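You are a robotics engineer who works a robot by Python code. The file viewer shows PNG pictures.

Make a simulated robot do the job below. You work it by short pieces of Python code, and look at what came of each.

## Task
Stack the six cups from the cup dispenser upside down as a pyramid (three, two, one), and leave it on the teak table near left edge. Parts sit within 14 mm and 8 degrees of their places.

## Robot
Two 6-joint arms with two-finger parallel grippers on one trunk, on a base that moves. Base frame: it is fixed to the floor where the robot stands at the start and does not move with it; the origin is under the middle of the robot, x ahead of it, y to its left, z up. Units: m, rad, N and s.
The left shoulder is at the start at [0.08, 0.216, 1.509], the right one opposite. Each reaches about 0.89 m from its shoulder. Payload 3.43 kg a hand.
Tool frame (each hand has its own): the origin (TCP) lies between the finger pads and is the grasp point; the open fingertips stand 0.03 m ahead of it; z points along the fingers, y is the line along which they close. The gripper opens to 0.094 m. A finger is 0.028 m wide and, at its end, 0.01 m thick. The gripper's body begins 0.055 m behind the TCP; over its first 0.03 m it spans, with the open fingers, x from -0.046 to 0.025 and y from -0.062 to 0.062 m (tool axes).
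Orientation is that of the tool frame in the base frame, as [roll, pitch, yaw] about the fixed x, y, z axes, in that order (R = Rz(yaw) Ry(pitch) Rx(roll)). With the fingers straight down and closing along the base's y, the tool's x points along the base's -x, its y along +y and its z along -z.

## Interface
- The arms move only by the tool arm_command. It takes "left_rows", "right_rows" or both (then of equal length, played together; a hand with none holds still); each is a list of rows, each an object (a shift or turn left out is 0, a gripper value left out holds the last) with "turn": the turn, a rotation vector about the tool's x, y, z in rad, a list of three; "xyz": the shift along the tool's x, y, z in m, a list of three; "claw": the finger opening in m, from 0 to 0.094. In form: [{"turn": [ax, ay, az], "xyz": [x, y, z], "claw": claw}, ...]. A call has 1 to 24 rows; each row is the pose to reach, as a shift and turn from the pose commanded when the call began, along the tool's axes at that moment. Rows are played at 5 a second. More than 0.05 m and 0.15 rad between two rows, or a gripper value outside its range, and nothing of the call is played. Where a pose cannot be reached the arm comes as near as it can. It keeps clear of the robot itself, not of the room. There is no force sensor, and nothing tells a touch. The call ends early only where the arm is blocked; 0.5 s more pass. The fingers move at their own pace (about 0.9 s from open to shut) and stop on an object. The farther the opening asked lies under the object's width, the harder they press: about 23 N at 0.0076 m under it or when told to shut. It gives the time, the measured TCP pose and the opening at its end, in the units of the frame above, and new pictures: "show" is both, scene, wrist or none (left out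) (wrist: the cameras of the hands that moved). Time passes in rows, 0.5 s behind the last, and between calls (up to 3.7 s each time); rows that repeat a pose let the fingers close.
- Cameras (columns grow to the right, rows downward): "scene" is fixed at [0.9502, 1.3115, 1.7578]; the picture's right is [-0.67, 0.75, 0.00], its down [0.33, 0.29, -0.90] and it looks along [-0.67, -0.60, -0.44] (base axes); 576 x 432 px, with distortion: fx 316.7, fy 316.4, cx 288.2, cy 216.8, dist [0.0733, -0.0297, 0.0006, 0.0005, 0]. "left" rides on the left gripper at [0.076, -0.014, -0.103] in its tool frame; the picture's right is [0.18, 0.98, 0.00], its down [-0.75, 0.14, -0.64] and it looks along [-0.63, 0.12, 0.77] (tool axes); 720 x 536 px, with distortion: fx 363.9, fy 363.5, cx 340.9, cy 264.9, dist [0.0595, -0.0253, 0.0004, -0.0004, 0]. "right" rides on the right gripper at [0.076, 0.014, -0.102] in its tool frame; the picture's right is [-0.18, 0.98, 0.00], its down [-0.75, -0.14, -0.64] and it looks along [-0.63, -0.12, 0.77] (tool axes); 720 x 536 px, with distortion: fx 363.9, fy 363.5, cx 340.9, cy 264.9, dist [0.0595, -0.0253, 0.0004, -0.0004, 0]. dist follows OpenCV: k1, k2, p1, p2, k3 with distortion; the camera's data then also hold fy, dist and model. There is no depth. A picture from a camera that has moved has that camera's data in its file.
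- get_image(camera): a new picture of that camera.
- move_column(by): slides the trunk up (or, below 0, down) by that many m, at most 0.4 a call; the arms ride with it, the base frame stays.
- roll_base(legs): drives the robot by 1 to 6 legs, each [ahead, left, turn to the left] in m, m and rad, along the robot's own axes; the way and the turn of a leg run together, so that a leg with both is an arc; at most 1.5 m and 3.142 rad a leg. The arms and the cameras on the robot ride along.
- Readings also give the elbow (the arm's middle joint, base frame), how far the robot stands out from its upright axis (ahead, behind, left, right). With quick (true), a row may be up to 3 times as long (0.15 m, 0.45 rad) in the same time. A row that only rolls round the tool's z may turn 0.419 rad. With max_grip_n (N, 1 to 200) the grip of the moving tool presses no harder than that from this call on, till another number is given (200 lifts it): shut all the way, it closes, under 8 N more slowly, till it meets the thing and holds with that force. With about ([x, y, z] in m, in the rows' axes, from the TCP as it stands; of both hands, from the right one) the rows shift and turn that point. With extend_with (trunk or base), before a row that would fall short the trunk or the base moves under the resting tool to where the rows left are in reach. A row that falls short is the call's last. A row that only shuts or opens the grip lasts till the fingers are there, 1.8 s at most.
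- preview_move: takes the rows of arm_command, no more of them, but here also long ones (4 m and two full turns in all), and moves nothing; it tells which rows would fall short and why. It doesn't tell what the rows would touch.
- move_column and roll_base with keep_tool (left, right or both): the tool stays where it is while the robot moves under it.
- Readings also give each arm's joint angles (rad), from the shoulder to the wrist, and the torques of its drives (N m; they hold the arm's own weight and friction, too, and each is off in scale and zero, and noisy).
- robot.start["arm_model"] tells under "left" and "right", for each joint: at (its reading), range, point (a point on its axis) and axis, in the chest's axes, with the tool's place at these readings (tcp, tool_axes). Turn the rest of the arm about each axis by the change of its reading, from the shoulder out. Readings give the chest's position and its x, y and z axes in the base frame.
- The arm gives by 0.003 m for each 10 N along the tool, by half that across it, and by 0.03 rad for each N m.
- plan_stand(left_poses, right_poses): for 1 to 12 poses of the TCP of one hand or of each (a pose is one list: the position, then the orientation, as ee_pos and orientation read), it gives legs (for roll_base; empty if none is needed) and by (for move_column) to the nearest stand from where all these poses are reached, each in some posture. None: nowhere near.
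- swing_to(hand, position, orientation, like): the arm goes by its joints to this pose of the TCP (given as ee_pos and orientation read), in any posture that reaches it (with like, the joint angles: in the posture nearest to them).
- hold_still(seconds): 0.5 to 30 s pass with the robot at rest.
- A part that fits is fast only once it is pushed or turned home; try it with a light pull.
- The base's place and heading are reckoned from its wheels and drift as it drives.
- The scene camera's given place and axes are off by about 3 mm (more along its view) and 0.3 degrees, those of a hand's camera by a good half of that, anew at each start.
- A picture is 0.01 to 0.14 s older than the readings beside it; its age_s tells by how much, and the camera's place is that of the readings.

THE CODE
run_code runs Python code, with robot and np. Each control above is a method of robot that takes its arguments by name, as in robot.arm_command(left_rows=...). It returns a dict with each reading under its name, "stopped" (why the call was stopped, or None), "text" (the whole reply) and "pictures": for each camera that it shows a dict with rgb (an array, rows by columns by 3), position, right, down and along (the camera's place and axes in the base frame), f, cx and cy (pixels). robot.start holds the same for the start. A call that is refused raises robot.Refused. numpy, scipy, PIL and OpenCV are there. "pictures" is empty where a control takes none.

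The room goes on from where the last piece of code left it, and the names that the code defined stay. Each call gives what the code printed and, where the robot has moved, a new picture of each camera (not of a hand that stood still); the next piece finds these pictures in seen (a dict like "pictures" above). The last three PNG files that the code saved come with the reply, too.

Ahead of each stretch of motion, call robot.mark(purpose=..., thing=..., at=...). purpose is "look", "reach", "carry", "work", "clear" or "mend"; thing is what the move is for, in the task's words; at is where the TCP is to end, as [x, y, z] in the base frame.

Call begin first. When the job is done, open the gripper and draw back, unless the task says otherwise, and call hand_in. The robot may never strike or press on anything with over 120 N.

Request:
begin()

```text
The code runs in /workdir/runs/start0.
clock: 0.0
left_ee_pos: [0.5493, 0.3247, 1.0877]
left_orientation: [-3.141, 0.0, -3.141]
left_width: 0.094
left_joint angles: [0.229, 0.41, 0.0, 1.602, 0.0, -2.011, -0.229]
left_joint torques: [0.37, 14.72, -0.73, 6.58, -0.09, 0.17, 0.05]
left_elbow: [0.2533, 0.2557, 1.1899]
right_ee_pos: [0.3728, -0.1124, 1.0079]
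right_orientation: [3.141, 0.0, -3.141]
right_width: 0.0941
right_joint angles: [-0.339, -0.106, 0.0, 2.009, 0.0, -1.902, 0.337]
right_joint torques: [-0.12, 7.29, 0.12, 6.81, -0.02, -0.04, 0.05]
right_elbow: [0.0777, -0.2161, 1.1457]
trunk travel left (down, up): [-0.84, 0.0]
robot x, y, heading: [-0.0002, 0.0014, 0.001]
stands out: [0.597, 0.332, 0.387, 0.307]
chest position: [0.0004, -0.0001, 1.5077]
chest axes: [[1.0, 0.0, -0.0002], [0.0, 1.0, 0.0], [0.0002, 0.0, 1.0]]
at 0 s; pictures: scene, right, left
```

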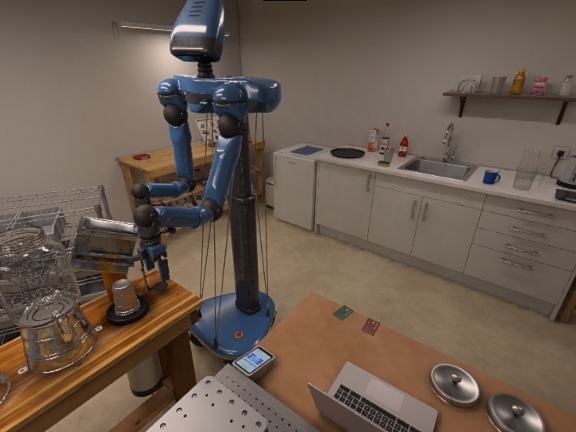

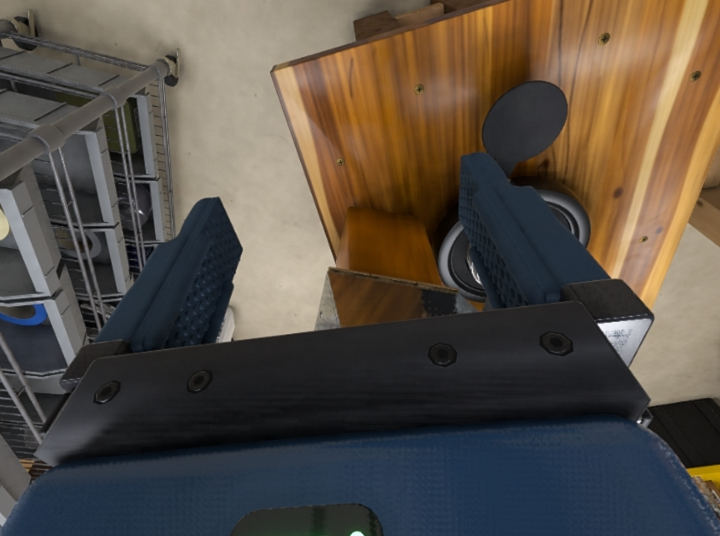

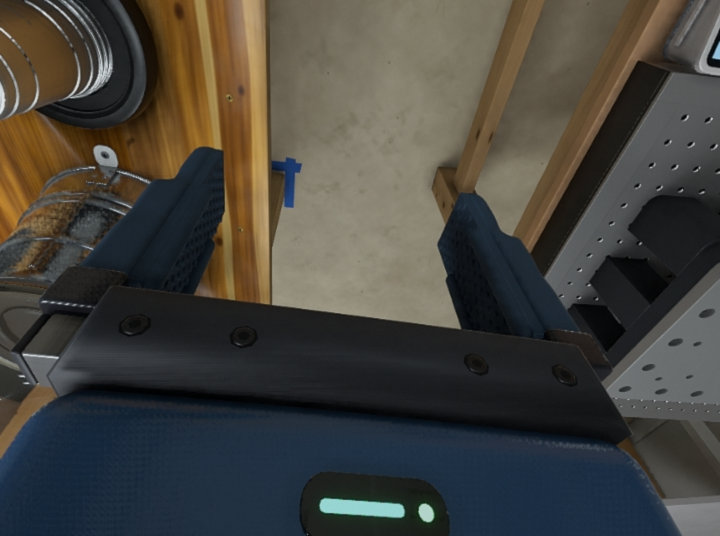

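```python
import numpy as np, cv2, os
from PIL import Image
print(os.getcwd())
print(robot.start.keys())
for k,v in robot.start.items():
    if k not in ('pictures','text'): print(k, v)
P=robot.start['pictures']
for k,v in P.items():
    print(k,{a:b for a,b in v.items() if a!='rgb'})
    Image.fromarray(v['rgb']).save(f's0_{k}.png')
im=Image.fromarray(P['scene']['rgb']).crop((0,170,240,432)).resize((1200,1310),Image.LANCZOS); im.save('a.png')
im=Image.fromarray(P['scene']['rgb']).resize((1728,1296),Image.LANCZOS); im.save('b.png')
```

```text
/workdir/runs/start0
dict_keys(['stopped', 'text', 'clock', 'left_ee_pos', 'left_orientation', 'left_width', 'left_joint angles', 'left_joint torques', 'left_elbow', 'right_ee_pos', 'right_orientation', 'right_width', 'right_joint angles', 'right_joint torques', 'right_elbow', 'trunk travel left (down, up)', 'robot x, y, heading', 'stands out', 'chest position', 'chest axes', 'pictures', 'arm_model'])
stopped None
clock 0.0
left_ee_pos [0.5493, 0.3247, 1.0877]
left_orientation [-3.141, 0.0, -3.141]
left_width 0.094
left_joint angles [0.229, 0.41, 0.0, 1.602, 0.0, -2.011, -0.229]
left_joint torques [0.37, 14.72, -0.73, 6.58, -0.09, 0.17, 0.05]
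left_elbow [0.2533, 0.2557, 1.1899]
right_ee_pos [0.3728, -0.1124, 1.0079]
right_orientation [3.141, 0.0, -3.141]
right_width 0.0941
right_joint angles [-0.339, -0.106, 0.0, 2.009, 0.0, -1.902, 0.337]
right_joint torques [-0.12, 7.29, 0.12, 6.81, -0.02, -0.04, 0.05]
right_elbow [0.0777, -0.2161, 1.1457]
trunk travel left (down, up) [-0.84, 0.0]
robot x, y, heading [-0.0002, 0.0014, 0.001]
stands out [0.597, 0.332, 0.387, 0.307]
chest position [0.0004, -0.0001, 1.5077]
chest axes [[1.0, 0.0, -0.0002], [0.0, 1.0, 0.0], [0.0002, 0.0, 1.0]]
arm_model {'left': {'at': [0.22829, 0.40963, 0.0, 1.60186, -0.00035, -2.0101, -0.22899], 'range': [[-1.8675, 1.8675], [-1.15192, 2.16421], [0.0, 0.0], [0.03491, 2.56563], [-2.86234, 2.86234], [-2.00713, 2.00713], [-3.00197, 3.00197]], 'point': [[0.0797, 0.2156, 0.1021], [0.0797, 0.2156, 0.0002], [0.1219, 0.2254, -0.0995], [0.2534, 0.2559, -0.3175], [0.3583, 0.2803, -0.3076], [0.5485, 0.3245, -0.2154], [0.5486, 0.3246, -0.2854]], 'axis': [[-0.0002, 0.0, 1.0], [0.2264, -0.974, 0.0], [0.0, 0.0, 0.0], [0.2264, -0.974, 0.0], [-0.8809, -0.2047, -0.4267], [0.2265, -0.974, -0.0004], [-0.0014, -0.0007, 1.0]], 'slides': [False, False, False, False, False, False, False], 'tcp': [0.5488, 0.3247, -0.4204], 'tool_axes': [[-1.0, 0.0005, -0.0014], [0.0005, 1.0, 0.0007], [0.0014, 0.0007, -1.0]]}, 'right': {'at': [-0.33877, -0.10647, 0.0, 2.00922, -0.00087, -1.90206, 0.33755], 'range': [[-1.8675, 1.8675], [-1.15192, 2.16421], [0.0, 0.0], [0.03491, 2.56563], [-2.86234, 2.86234], [-2.00713, 2.00713], [-3.00197, 3.00197]], 'point': [[0.0797, -0.2157, 0.1021], [0.0797, -0.2157, 0.0002], [0.0688, -0.2195, -0.1079], [0.0782, -0.2162, -0.3641], [0.1801, -0.1803, -0.3659], [0.3727, -0.1125, -0.2955], [0.3728, -0.1125, -0.3655]], 'axis': [[0.0002, 0.0, -1.0], [0.3323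, -0.9432, 0.0], [0.0, 0.0, 0.0], [0.3323, -0.9432, 0.0], [0.8916, 0.3141, 0.3261], [0.332, -0.9433, 0.0008], [0.0012, -0.0004, -1.0]], 'slides': [False, False, False, False, False, False, False], 'tcp': [0.3729, -0.1126, -0.5005], 'tool_axes': [[-1.0, -0.001, -0.0012], [-0.001, 1.0, -0.0004], [0.0012, -0.0004, -1.0]]}}
scene {'position': array([0.9502, 1.3115, 1.7578]), 'right': array([-0.6654,  0.7465,  0.    ]), 'down': array([ 0.3293,  0.2935, -0.8974]), 'along': array([-0.6699, -0.5972, -0.4411]), 'f': 316.7, 'cx': 288.2, 'cy': 216.8, 'fy': 316.4, 'dist': array([ 0.0733, -0.0297,  0.0006,  0.0005,  0.    ]), 'model': 'radial', 'age_s': 0.108}
right {'position': array([ 0.2974, -0.0995,  1.1102]), 'right': array([ 0.1822,  0.9833, -0.001 ]), 'down': array([ 0.754 , -0.1391,  0.642 ]), 'along': array([ 0.631 , -0.1176, -0.7668]), 'f': 363.9, 'cx': 340.9, 'cy': 264.9, 'fy': 363.5, 'dist': array([ 0.0595, -0.0253,  0.0004, -0.0004,  0.    ]), 'model': 'radial', 'age_s': 0.038}
left {'position': array([0.4732, 0.3099, 1.1895]), 'right': array([-1.853e-01,  9.827e-01,  1.000e-04]), 'down': array([0.7516, 0.1417, 0.6442]), 'along': array([ 0.633 ,  0.1194, -0.7649]), 'f': 363.9, 'cx': 340.9, 'cy': 264.9, 'fy': 363.5, 'dist': array([ 0.0595, -0.0253,  0.0004, -0.0004,  0.    ]), 'model': 'radial', 'age_s': 0.045}
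at 0 s; pictures: s0_left.png, a.png, b.png
```

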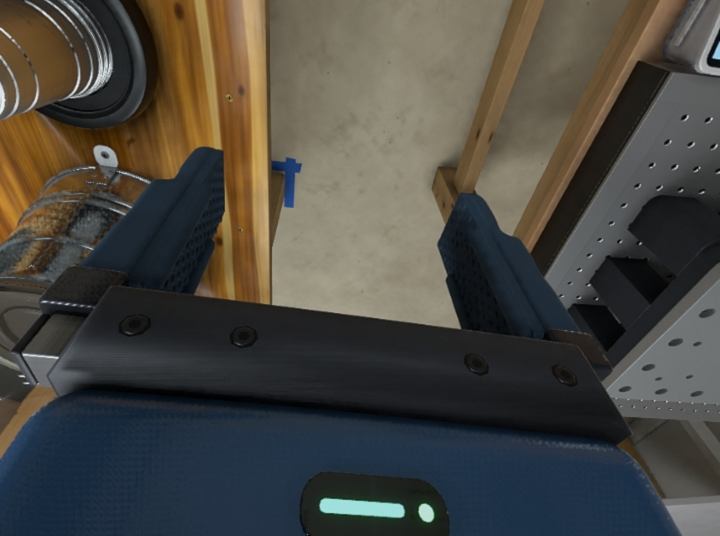

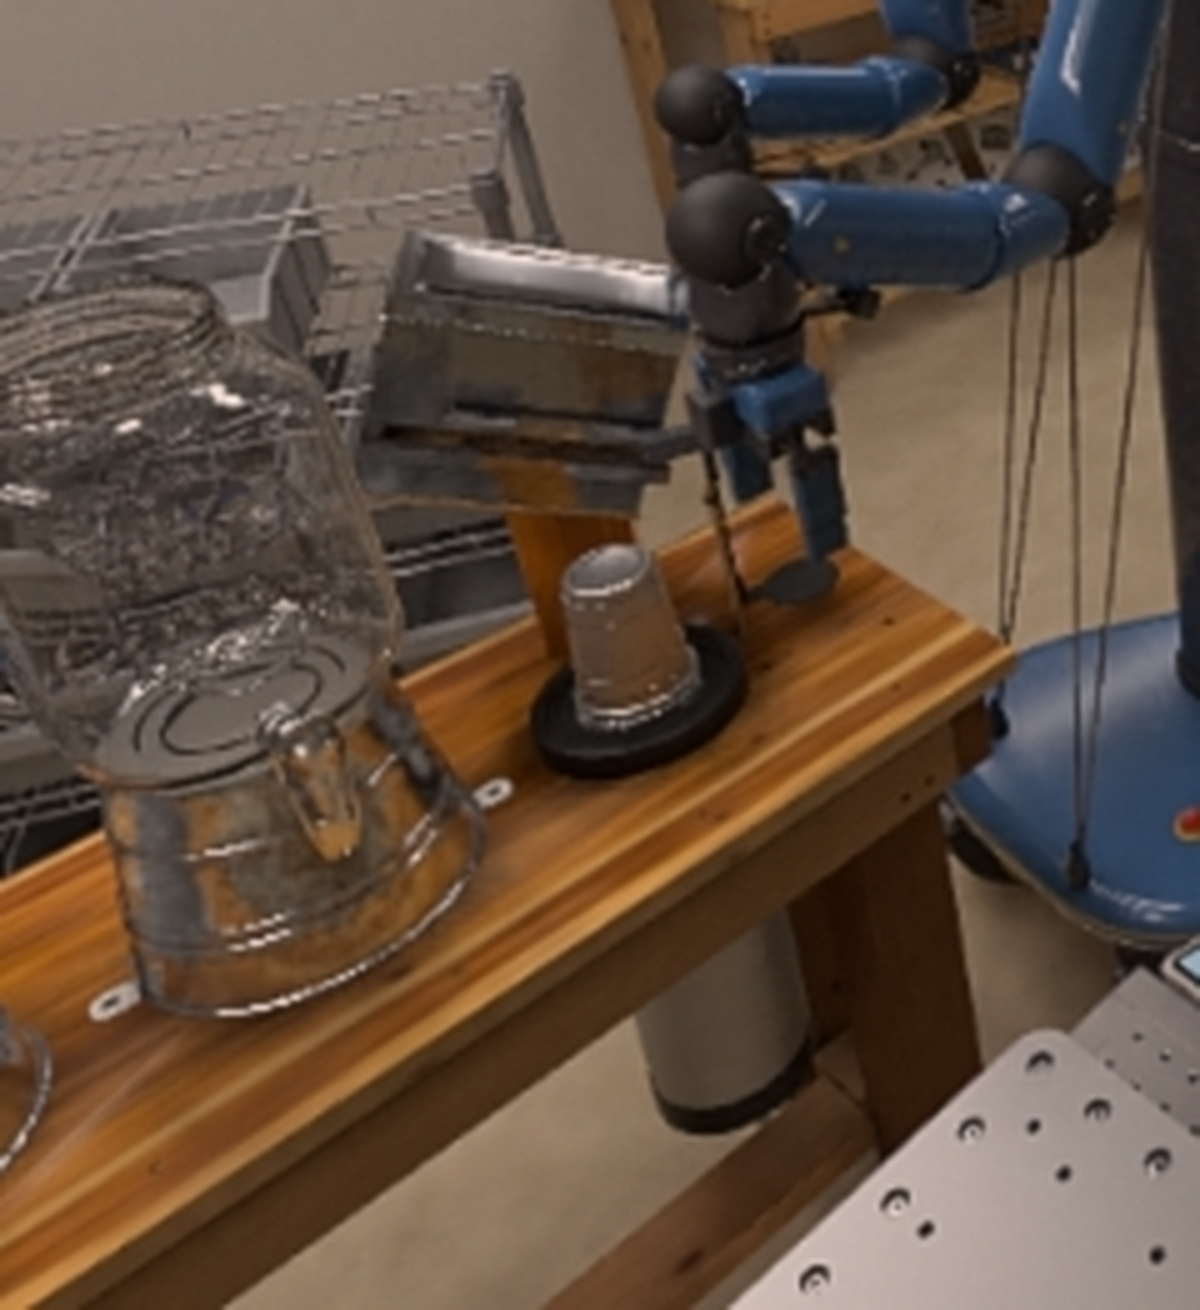

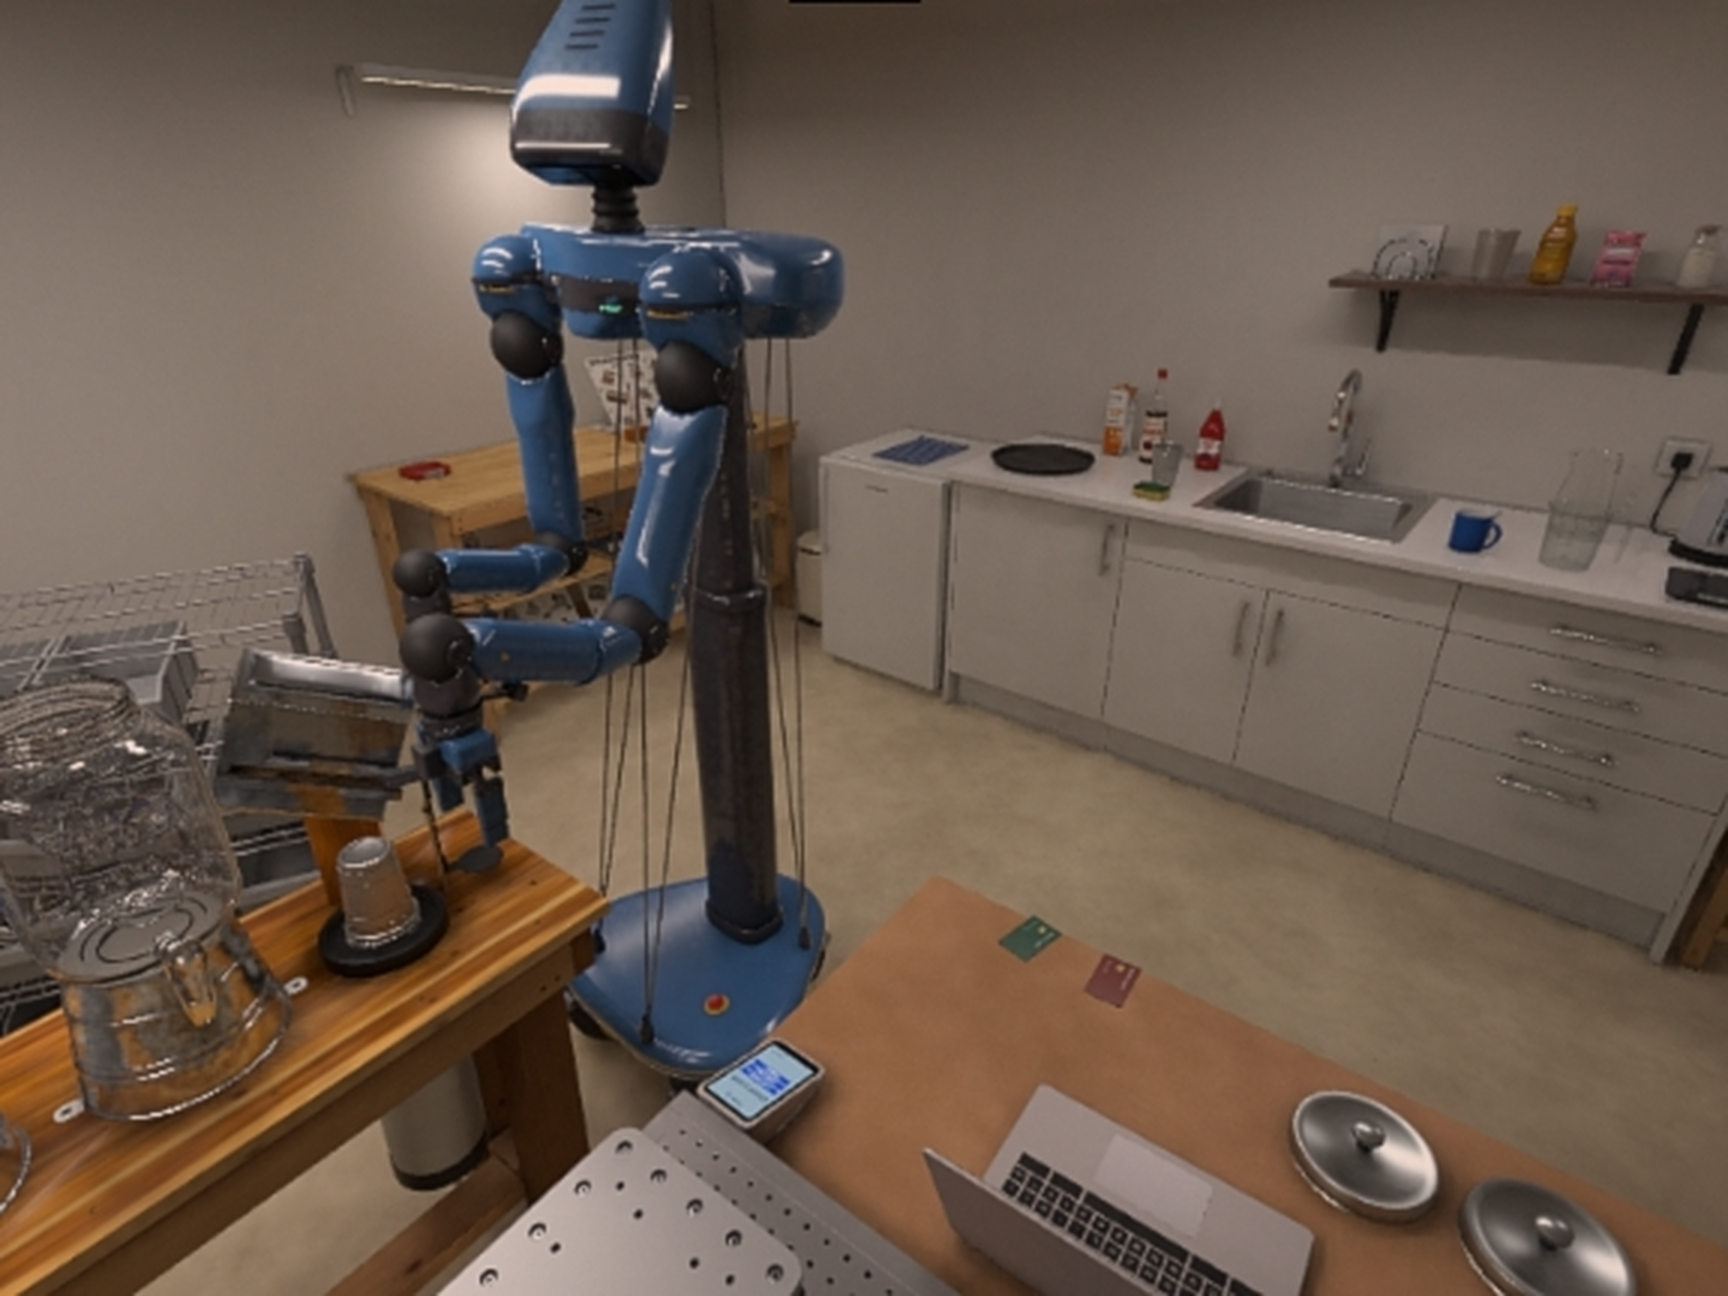

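```python
from scipy.spatial.transform import Rotation as Rot
def Kd(c):
    return np.array([[c['f'],0,c['cx']],[0,c['fy'],c['cy']],[0,0,1.]]), np.array(c['dist'],float)
def Rc(c):
    R=np.array([c['right'],c['down'],c['along']],float).T
    U,_,Vt=np.linalg.svd(R); return U@Vt
def ray(c,uv):
    K,d=Kd(c)
    p=cv2.undistortPointsIter(np.array(uv,float).reshape(-1,1,2),K,d,None,None,(3,100,1e-9)).reshape(-1,2)
    v=np.c_[p,np.ones(len(p))]@Rc(c).T
    v/=np.linalg.norm(v,axis=1)[:,None]
    return v if np.ndim(uv)>1 else v[0]
def onz(c,uv,z):
    v=ray(c,uv); o=np.array(c['position'])
    t=(z-o[2])/v[...,2]
    return o+v*np.asarray(t)[...,None]
def proj(c,X):
    K,d=Kd(c); X=np.array(X,float)
    Xc=(X.reshape(-1,3)-c['position'])@Rc(c)
    p,_=cv2.projectPoints(Xc,np.zeros(3),np.zeros(3),K,d)
    p=p.reshape(-1,2)
    return p if X.ndim>1 else p[0]
def tri(obs):
    A=np.zeros((3,3));b=np.zeros(3)
    for c,uv in obs:
        v=ray(c,uv);M=np.eye(3)-np.outer(v,v);A+=M;b+=M@np.array(c['position'])
    X=np.linalg.solve(A,b)
    return X,[np.round(proj(c,X)-np.array(uv),1) for c,uv in obs]
def crop(c,box,s,name,grid=True,step=20,gamma=1.0):
    rgb=c['rgb'] if isinstance(c,dict) else c
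    if gamma!=1.0: rgb=(255*(rgb/255.)**gamma).astype(np.uint8)
    x0,y0,x1,y1=box
    a=np.array(Image.fromarray(rgb).crop(box).resize((int((x1-x0)*s),int((y1-y0)*s)),Image.BICUBIC))
    if grid:
        for x in range((x0//step+1)*step,x1,step):
            X=int((x-x0+.5)*s); cv2.line(a,(X,0),(X,10),(0,255,0),1); cv2.putText(a,str(x),(X-12,24),0,0.4,(0,255,0),1)
        for y in range((y0//step+1)*step,y1,step):
            Y=int((y-y0+.5)*s); cv2.line(a,(0,Y),(10,Y),(0,255,0),1); cv2.putText(a,str(y),(12,Y+4),0,0.4,(0,255,0),1)
        for x in range((x0//step+1)*step,x1,step):
            for y in range((y0//step+1)*step,y1,step):
                cv2.circle(a,(int((x-x0+.5)*s),int((y-y0+.5)*s)),1,(0,255,0),-1)
    Image.fromarray(a).save(name)
S0=P['scene'];L0=P['left'];R0=P['right']
crop(R0,(250,0,720,340),3,'a.png',gamma=0.7)
crop(L0,(0,0,320,320),4,'b.png',gamma=0.7)
crop(S0,(60,200,210,340),9,'c.png',step=10,gamma=0.7)
```

```text
at 0 s; pictures: a.png, b.png, c.png
```

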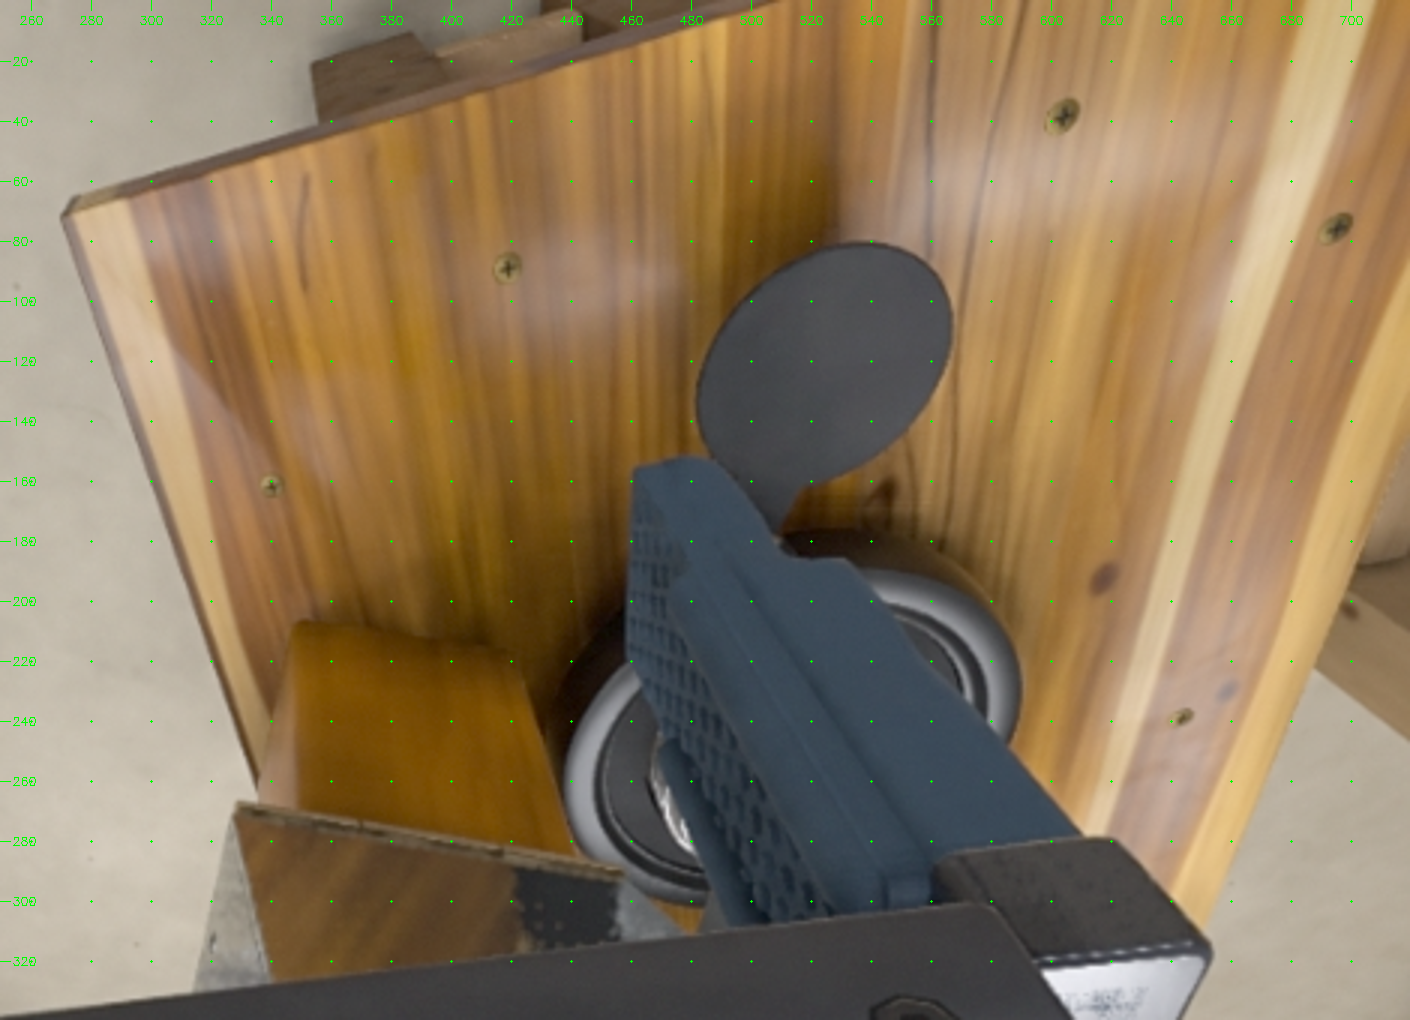

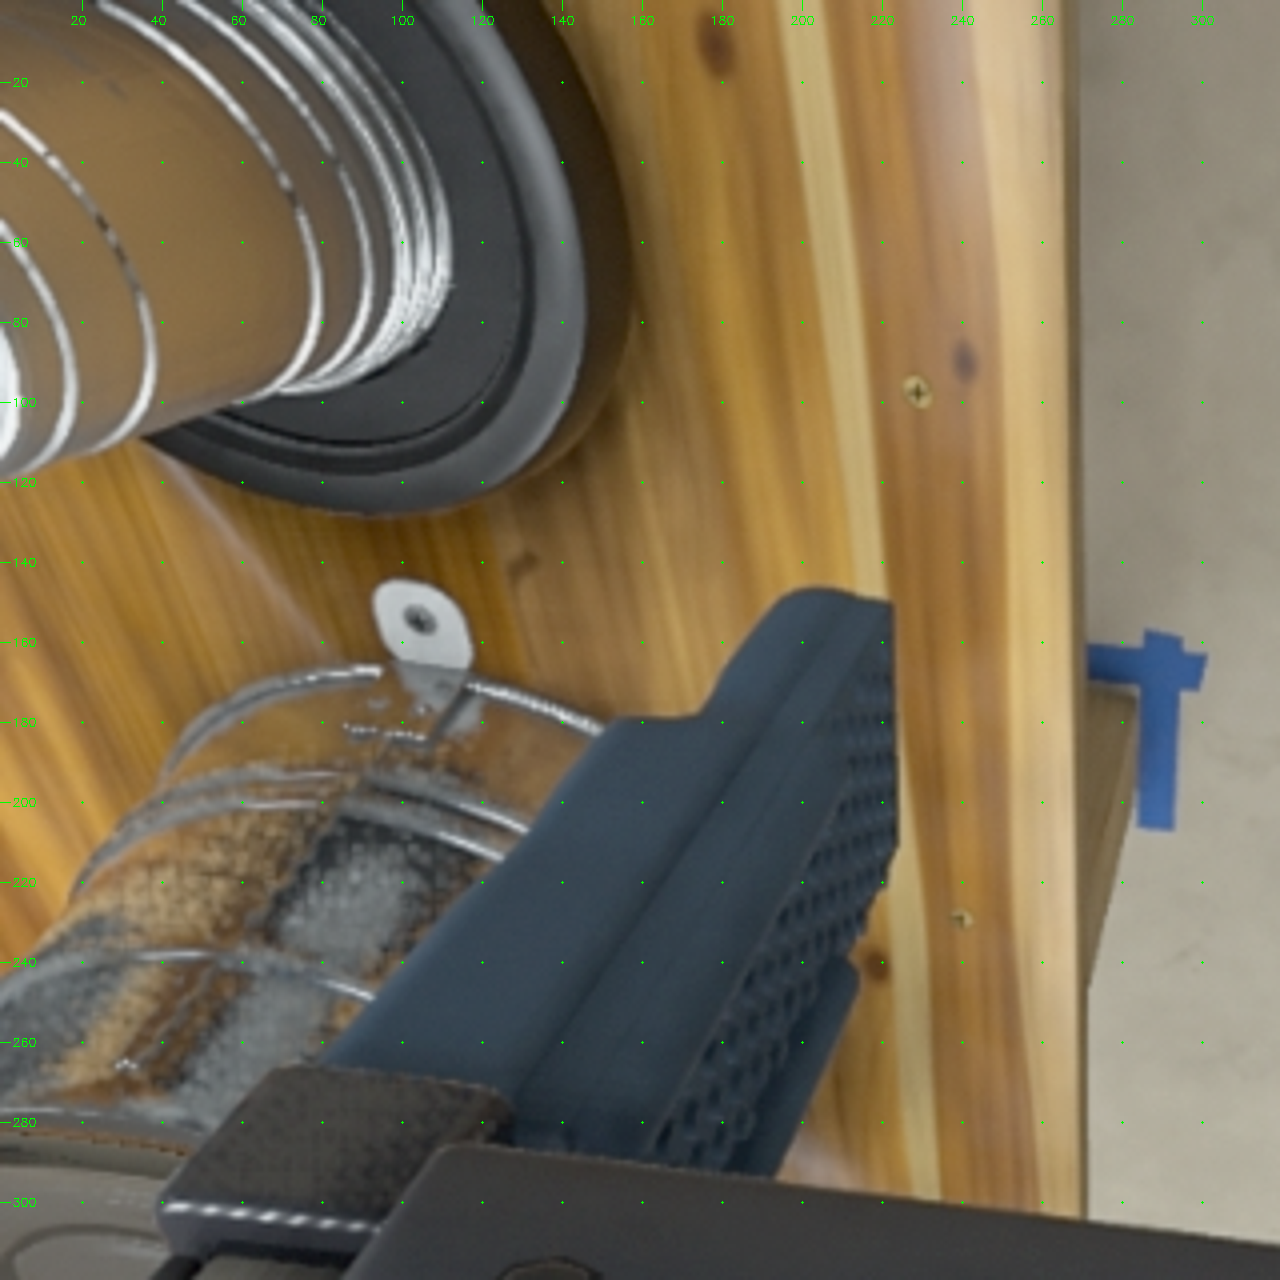

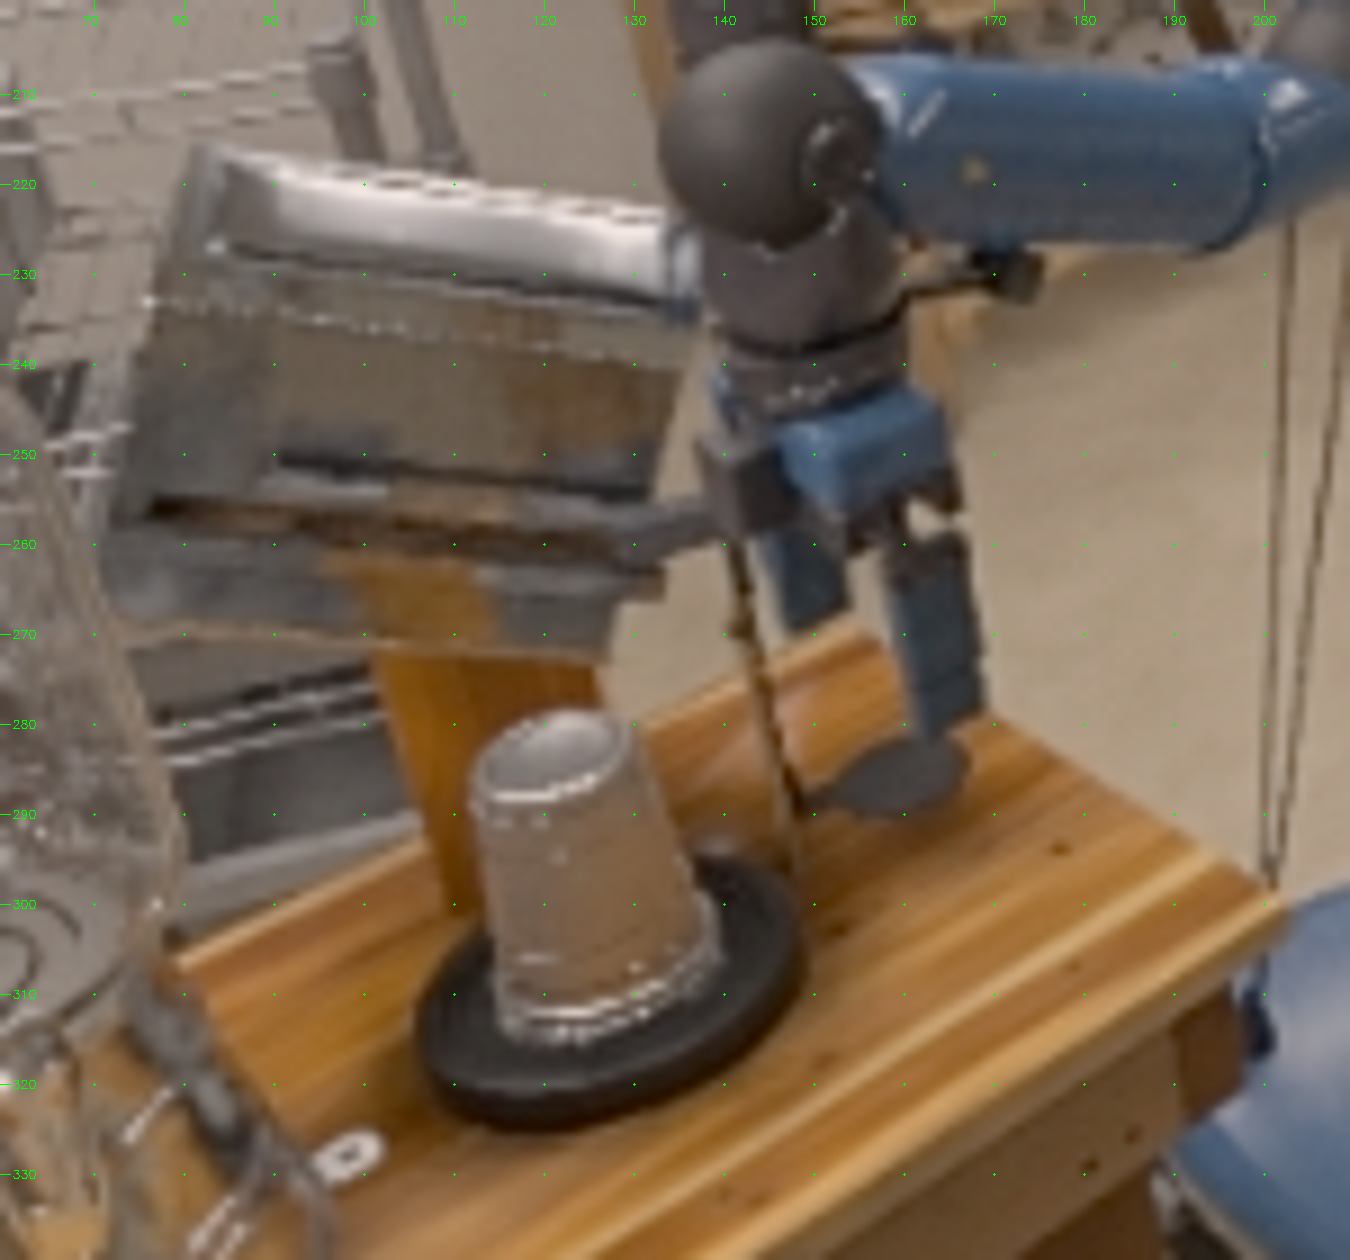

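```python
np.set_printoptions(precision=4,suppress=True)
print(tri([(L0,(228.6,97.3)),(R0,(643.3,238.7))]))
print(tri([(L0,(240,89.3)),(R0,(658.3,229.7))]))
print(tri([(L0,(178.3,10)),(R0,(617.3,192))]))
print(tri([(L0,(104,154)),(S0,(98,327.8))]))
print('corner',tri([(R0,(271,71)),(S0,(155.5,270))]))
print('screw',tri([(R0,(603.8,38)),(S0,(177.2,293.7))]))
print('paddle',tri([(R0,(524,122)),(S0,(159,286))]))
```

```text
(array([0.6198, 0.2075, 0.7475]), [array([-0.5,  0.9]), array([ 0.5, -0.9])])
(array([0.6089, 0.2201, 0.7474]), [array([-0.6,  1. ]), array([ 0.6, -1. ])])
(array([0.548 , 0.1606, 0.7465]), [array([-0.5,  1.1]), array([ 0.6, -1. ])])
(array([0.7208, 0.0522, 0.7456]), [array([-2.5,  1.9]), array([0.9, 0.4])])
corner (array([ 0.363 , -0.1761,  0.7358]), [array([ 0.8, -3.3]), array([-0.6, -0. ])])
screw (array([0.394 , 0.1048, 0.7482]), [array([-1.9,  3. ]), array([ 0.5, -0.1])])
paddle (array([0.4392, 0.0343, 0.7843]), [array([-2.6,  4.7]), array([ 0.9, -0.1])])
at 0 s; pictures: none, as the robot has not moved
```

```python
ZT=0.747
def ortho(c,z,xr,yr,res=0.001,grid=0.05):
    xs=np.arange(xr[1],xr[0],-res); ys=np.arange(yr[1],yr[0],-res)
    X,Y=np.meshgrid(xs,ys,indexing='ij')
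    pts=np.c_[X.ravel(),Y.ravel(),np.full(X.size,z)]
    Xc=(pts-c['position'])@Rc(c)
    K,d=Kd(c)
    x=Xc[:,0]/Xc[:,2];y=Xc[:,1]/Xc[:,2];r2=x*x+y*y
    k=1+d[0]*r2+d[1]*r2*r2
    u=K[0,0]*(x*k+2*d[2]*x*y+d[3]*(r2+2*x*x))+K[0,2]
    v=K[1,1]*(y*k+d[2]*(r2+2*y*y)+2*d[3]*x*y)+K[1,2]
    bad=(Xc[:,2]<=0)|(r2>2.5); u[bad]=-10; v[bad]=-10
    a=cv2.remap(c['rgb'],u.reshape(X.shape).astype('f4'),v.reshape(X.shape).astype('f4'),cv2.INTER_CUBIC)
    if grid:
        for gx in np.arange(np.ceil(xr[0]/grid)*grid,xr[1],grid):
            r=int(round((xr[1]-gx)/res)); cv2.putText(a,'%.2f'%gx,(2,r+4),0,0.4,(0,255,0),1)
            for gy in np.arange(np.ceil(yr[0]/grid)*grid,yr[1],grid):
                cv2.circle(a,(int(round((yr[1]-gy)/res)),r),1,(0,255,0),-1)
        for gy in np.arange(np.ceil(yr[0]/grid)*grid,yr[1],grid):
            cv2.putText(a,'%.2f'%gy,(int(round((yr[1]-gy)/res))-14,12),0,0.4,(0,255,0),1)
    return a
Image.fromarray(ortho(S0,ZT,(0.2,1.4),(-0.4,0.6))).save('a.png')
Image.fromarray(np.hstack([ortho(L0,ZT,(0.2,1.1),(-0.3,0.5)),ortho(R0,ZT,(0.2,1.1),(-0.3,0.5))])).save('b.png')
```

```text
at 0 s; pictures: a.png, b.png
```

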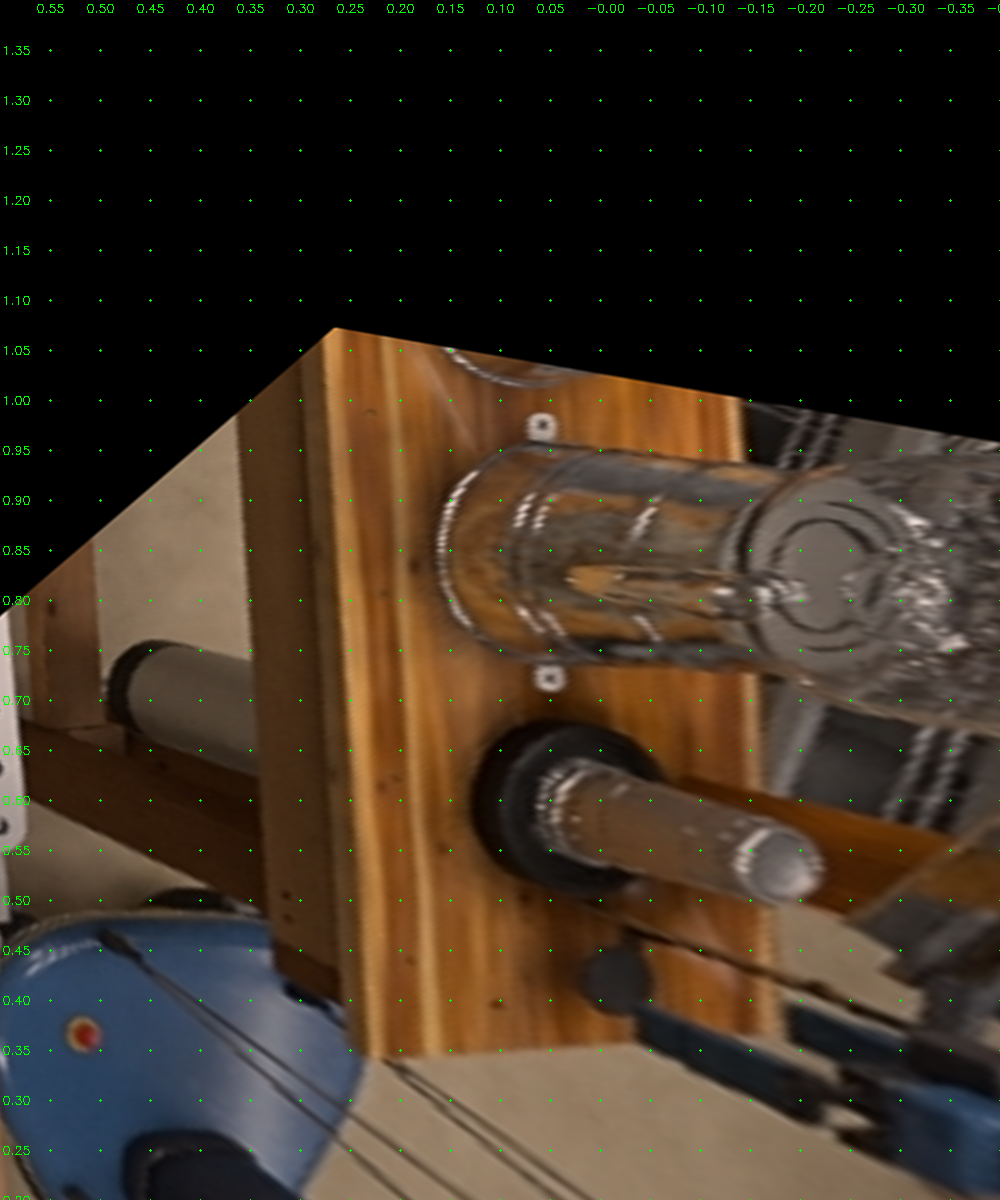

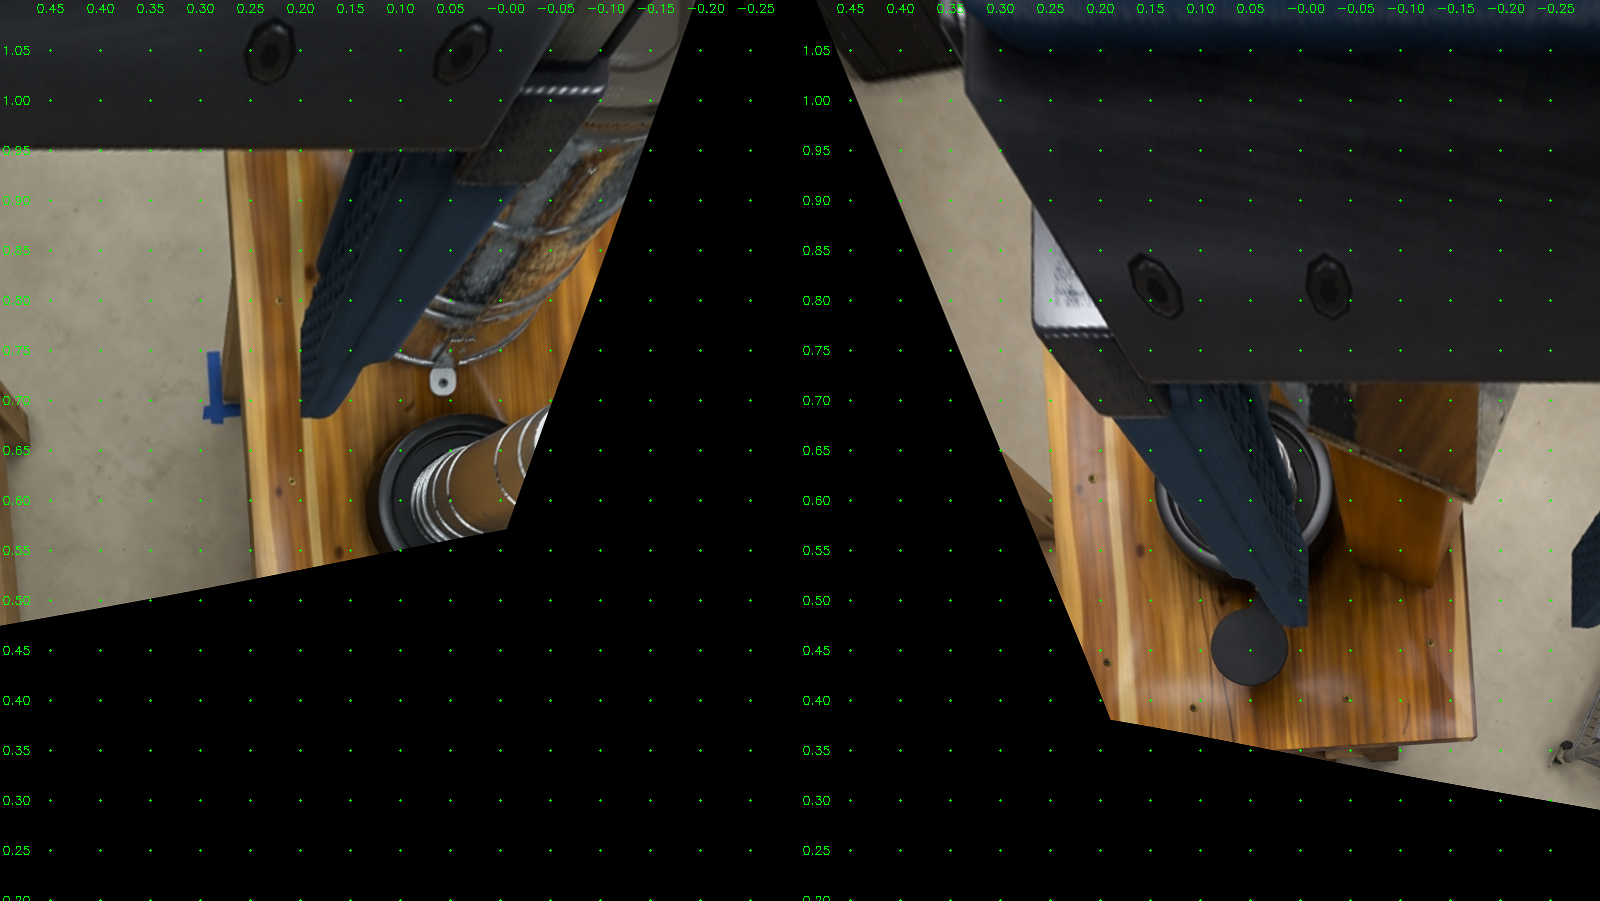

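```python
for s in [(127,273),(133,264),(133,262),(128,258)]:
    print(s,tri([(R0,(457,290)),(S0,s)]), tri([(R0,(328,267)),(S0,s)]))
print('post',onz(R0,[(347,207),(421,217)],ZT),onz(S0,[(109,301)],ZT))
# cup top
for z in (0.86,0.87,0.88,0.89,0.90):
    print(z,onz(S0,[(121,283.5),(112,286),(130,281.5)],z))
print(proj(S0,[0.3728,-0.1124,1.0079]),proj(S0,[0.5493,0.3247,1.0877]))
imgs=[robot.get_image(camera='scene') for i in range(1)]
print(imgs[0].keys())
```

```text
(127, 273) (array([ 0.5376, -0.0407,  0.8776]), [array([-0.8,  1.6]), array([0.4, 0.1])]) (array([ 0.5176, -0.147 ,  0.824 ]), [array([  6.6, -13.2]), array([-3. , -1.3])])
(133, 264) (array([ 0.504 , -0.0473,  0.9074]), [array([ 0.6, -1.1]), array([-0.2, -0.1])]) (array([ 0.4847, -0.1388,  0.8635]), [array([  7.9, -15.8]), array([-3. , -1.4])])
(133, 262) (array([ 0.4995, -0.0498,  0.9141]), [array([-0.6,  1.2]), array([0.2, 0.1])]) (array([ 0.4805, -0.1389,  0.8717]), [array([  6.7, -13.6]), array([-2.5, -1.2])])
(128, 258) (array([ 0.5017, -0.0585,  0.9276]), [array([-8.4, 18. ]), array([3.2, 1.1])]) (array([ 0.4843, -0.1458,  0.886 ]), [array([-1. ,  2.1]), array([0.4, 0.2])])
post [[ 0.5123 -0.1325  0.747 ]
 [ 0.5414 -0.0499  0.747 ]] [[ 0.6262 -0.0883  0.747 ]]
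0.86 [[ 0.5815 -0.0115  0.86  ]
 [ 0.6143 -0.0231  0.86  ]
 [ 0.5496  0.0041  0.86  ]]
0.87 [[ 0.5856  0.0033  0.87  ]
 [ 0.618  -0.0083  0.87  ]
 [ 0.554   0.0186  0.87  ]]
0.88 [[0.5897 0.018  0.88  ]
 [0.6218 0.0066 0.88  ]
 [0.5585 0.0332 0.88  ]]
0.89 [[0.5938 0.0327 0.89  ]
 [0.6255 0.0215 0.89  ]
 [0.5629 0.0478 0.89  ]]
0.9 [[0.5979 0.0475 0.9   ]
 [0.6292 0.0363 0.9   ]
 [0.5674 0.0623 0.9   ]]
[149.4428 230.1012] [157.5948 266.7601]
dict_keys(['stopped', 'text', 'taken', 'pictures'])
at 0 s; pictures: none, as the robot has not moved
```

```python
from scipy.spatial.transform import Slerp
RD=np.diag([-1.,1,-1])
def Rt(h,t): return Rot.from_euler('z',h,degrees=True).as_matrix()@Rot.from_euler('y',-t,degrees=True).as_matrix()@RD
def Rm(o): return Rot.from_euler('xyz',o).as_matrix()
cmd={'p':np.array(robot.start['left_ee_pos']),'R':Rm(robot.start['left_orientation'])}
def torows(poses,base=None):
    b=base or cmd
    rows=[]
    for p,R,cl in poses:
        r={'xyz':[float(v) for v in b['R'].T@(np.array(p)-b['p'])],'turn':[float(v) for v in Rot.from_matrix(b['R'].T@R).as_rotvec()]}
        if cl is not None: r['claw']=float(cl)
        rows.append(r)
    return rows
# camera in tool frame
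Rl=Rm(robot.start['left_orientation']); camp=Rl.T@(L0['position']-np.array(robot.start['left_ee_pos'])); camR=Rl.T@Rc(L0)
print(camp,camR)
def vcam(p,R):
    c=dict(L0); M=R@camR
    c.update(position=np.array(p)+R@camp,right=M[:,0],down=M[:,1],along=M[:,2]); return c
def circ(c,r,z,n=72):
    a=np.linspace(0,2*np.pi,n); return np.c_[c[0]+r*np.cos(a),c[1]+r*np.sin(a),np.full(n,z)]
def draw(a,c,X,col=(0,255,0),s=1,off=(0,0)):
    X=np.array(X,float); ok=((X-c['position'])@Rc(c))
    ok=(ok[:,2]>0.01)&((ok[:,0]**2+ok[:,1]**2)/ok[:,2]**2<2.2)
    u=(proj(c,X)-off+.5)*s-.5
    for i in range(len(u)-1):
        if ok[i] and ok[i+1]: cv2.line(a,tuple(int(v) for v in np.round(u[i]*16)),tuple(int(v) for v in np.round(u[i+1]*16)),col,1,cv2.LINE_AA,4)
outs=[]
for p,h,t in [((0.55,0.12,1.02),-30,15),((0.57,0.08,0.99),-30,20),((0.59,0.044,0.96),-30,20),((0.59,0.044,0.875),-30,20)]:
    c=vcam(p,Rt(h,t)); a=L0['rgb'].copy()//2
    draw(a,c,circ((0.597,0.04),0.03,0.895));draw(a,c,circ((0.597,0.04),0.043,0.78));draw(a,c,circ((0.597,0.04),0.09,0.76))
    draw(a,c,np.linspace((0.495,0.01,0.75),(0.495,0.01,0.94),10),(255,0,0))
    draw(a,c,np.linspace((0.504,-0.047,0.91),(0.68,-0.12,1.0),10),(255,255,0))
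    outs.append(a)
Image.fromarray(np.vstack([np.hstack(outs[:2]),np.hstack(outs[2:])])).save('a.png')
for p,h in [((0.59,0.044,0.87),-30),((0.59,0.044,1.02),-30),((0.60,0.19,0.83),-10),((0.42,0.18,0.83),-10),((0.5,0.185,1.14),-10),((0.45,0.185,1.03),-10)]:
    print(p,robot.preview_move(left_rows=torows([(p,Rt(h,20),None)]))['text'])
```

```text
[ 0.0761 -0.0148 -0.1018] [[ 0.1847 -0.7517 -0.6331]
 [ 0.9828  0.1409  0.1195]
 [-0.0007 -0.6443  0.7648]]
(0.59, 0.044, 0.87) every row is in reach
(0.59, 0.044, 1.02) every row is in reach
(0.6, 0.19, 0.83) every row is in reach
(0.42, 0.18, 0.83) every row is in reach
(0.5, 0.185, 1.14) every row is in reach
(0.45, 0.185, 1.03) every row is in reach
at 0 s; pictures: scene, a.png
```

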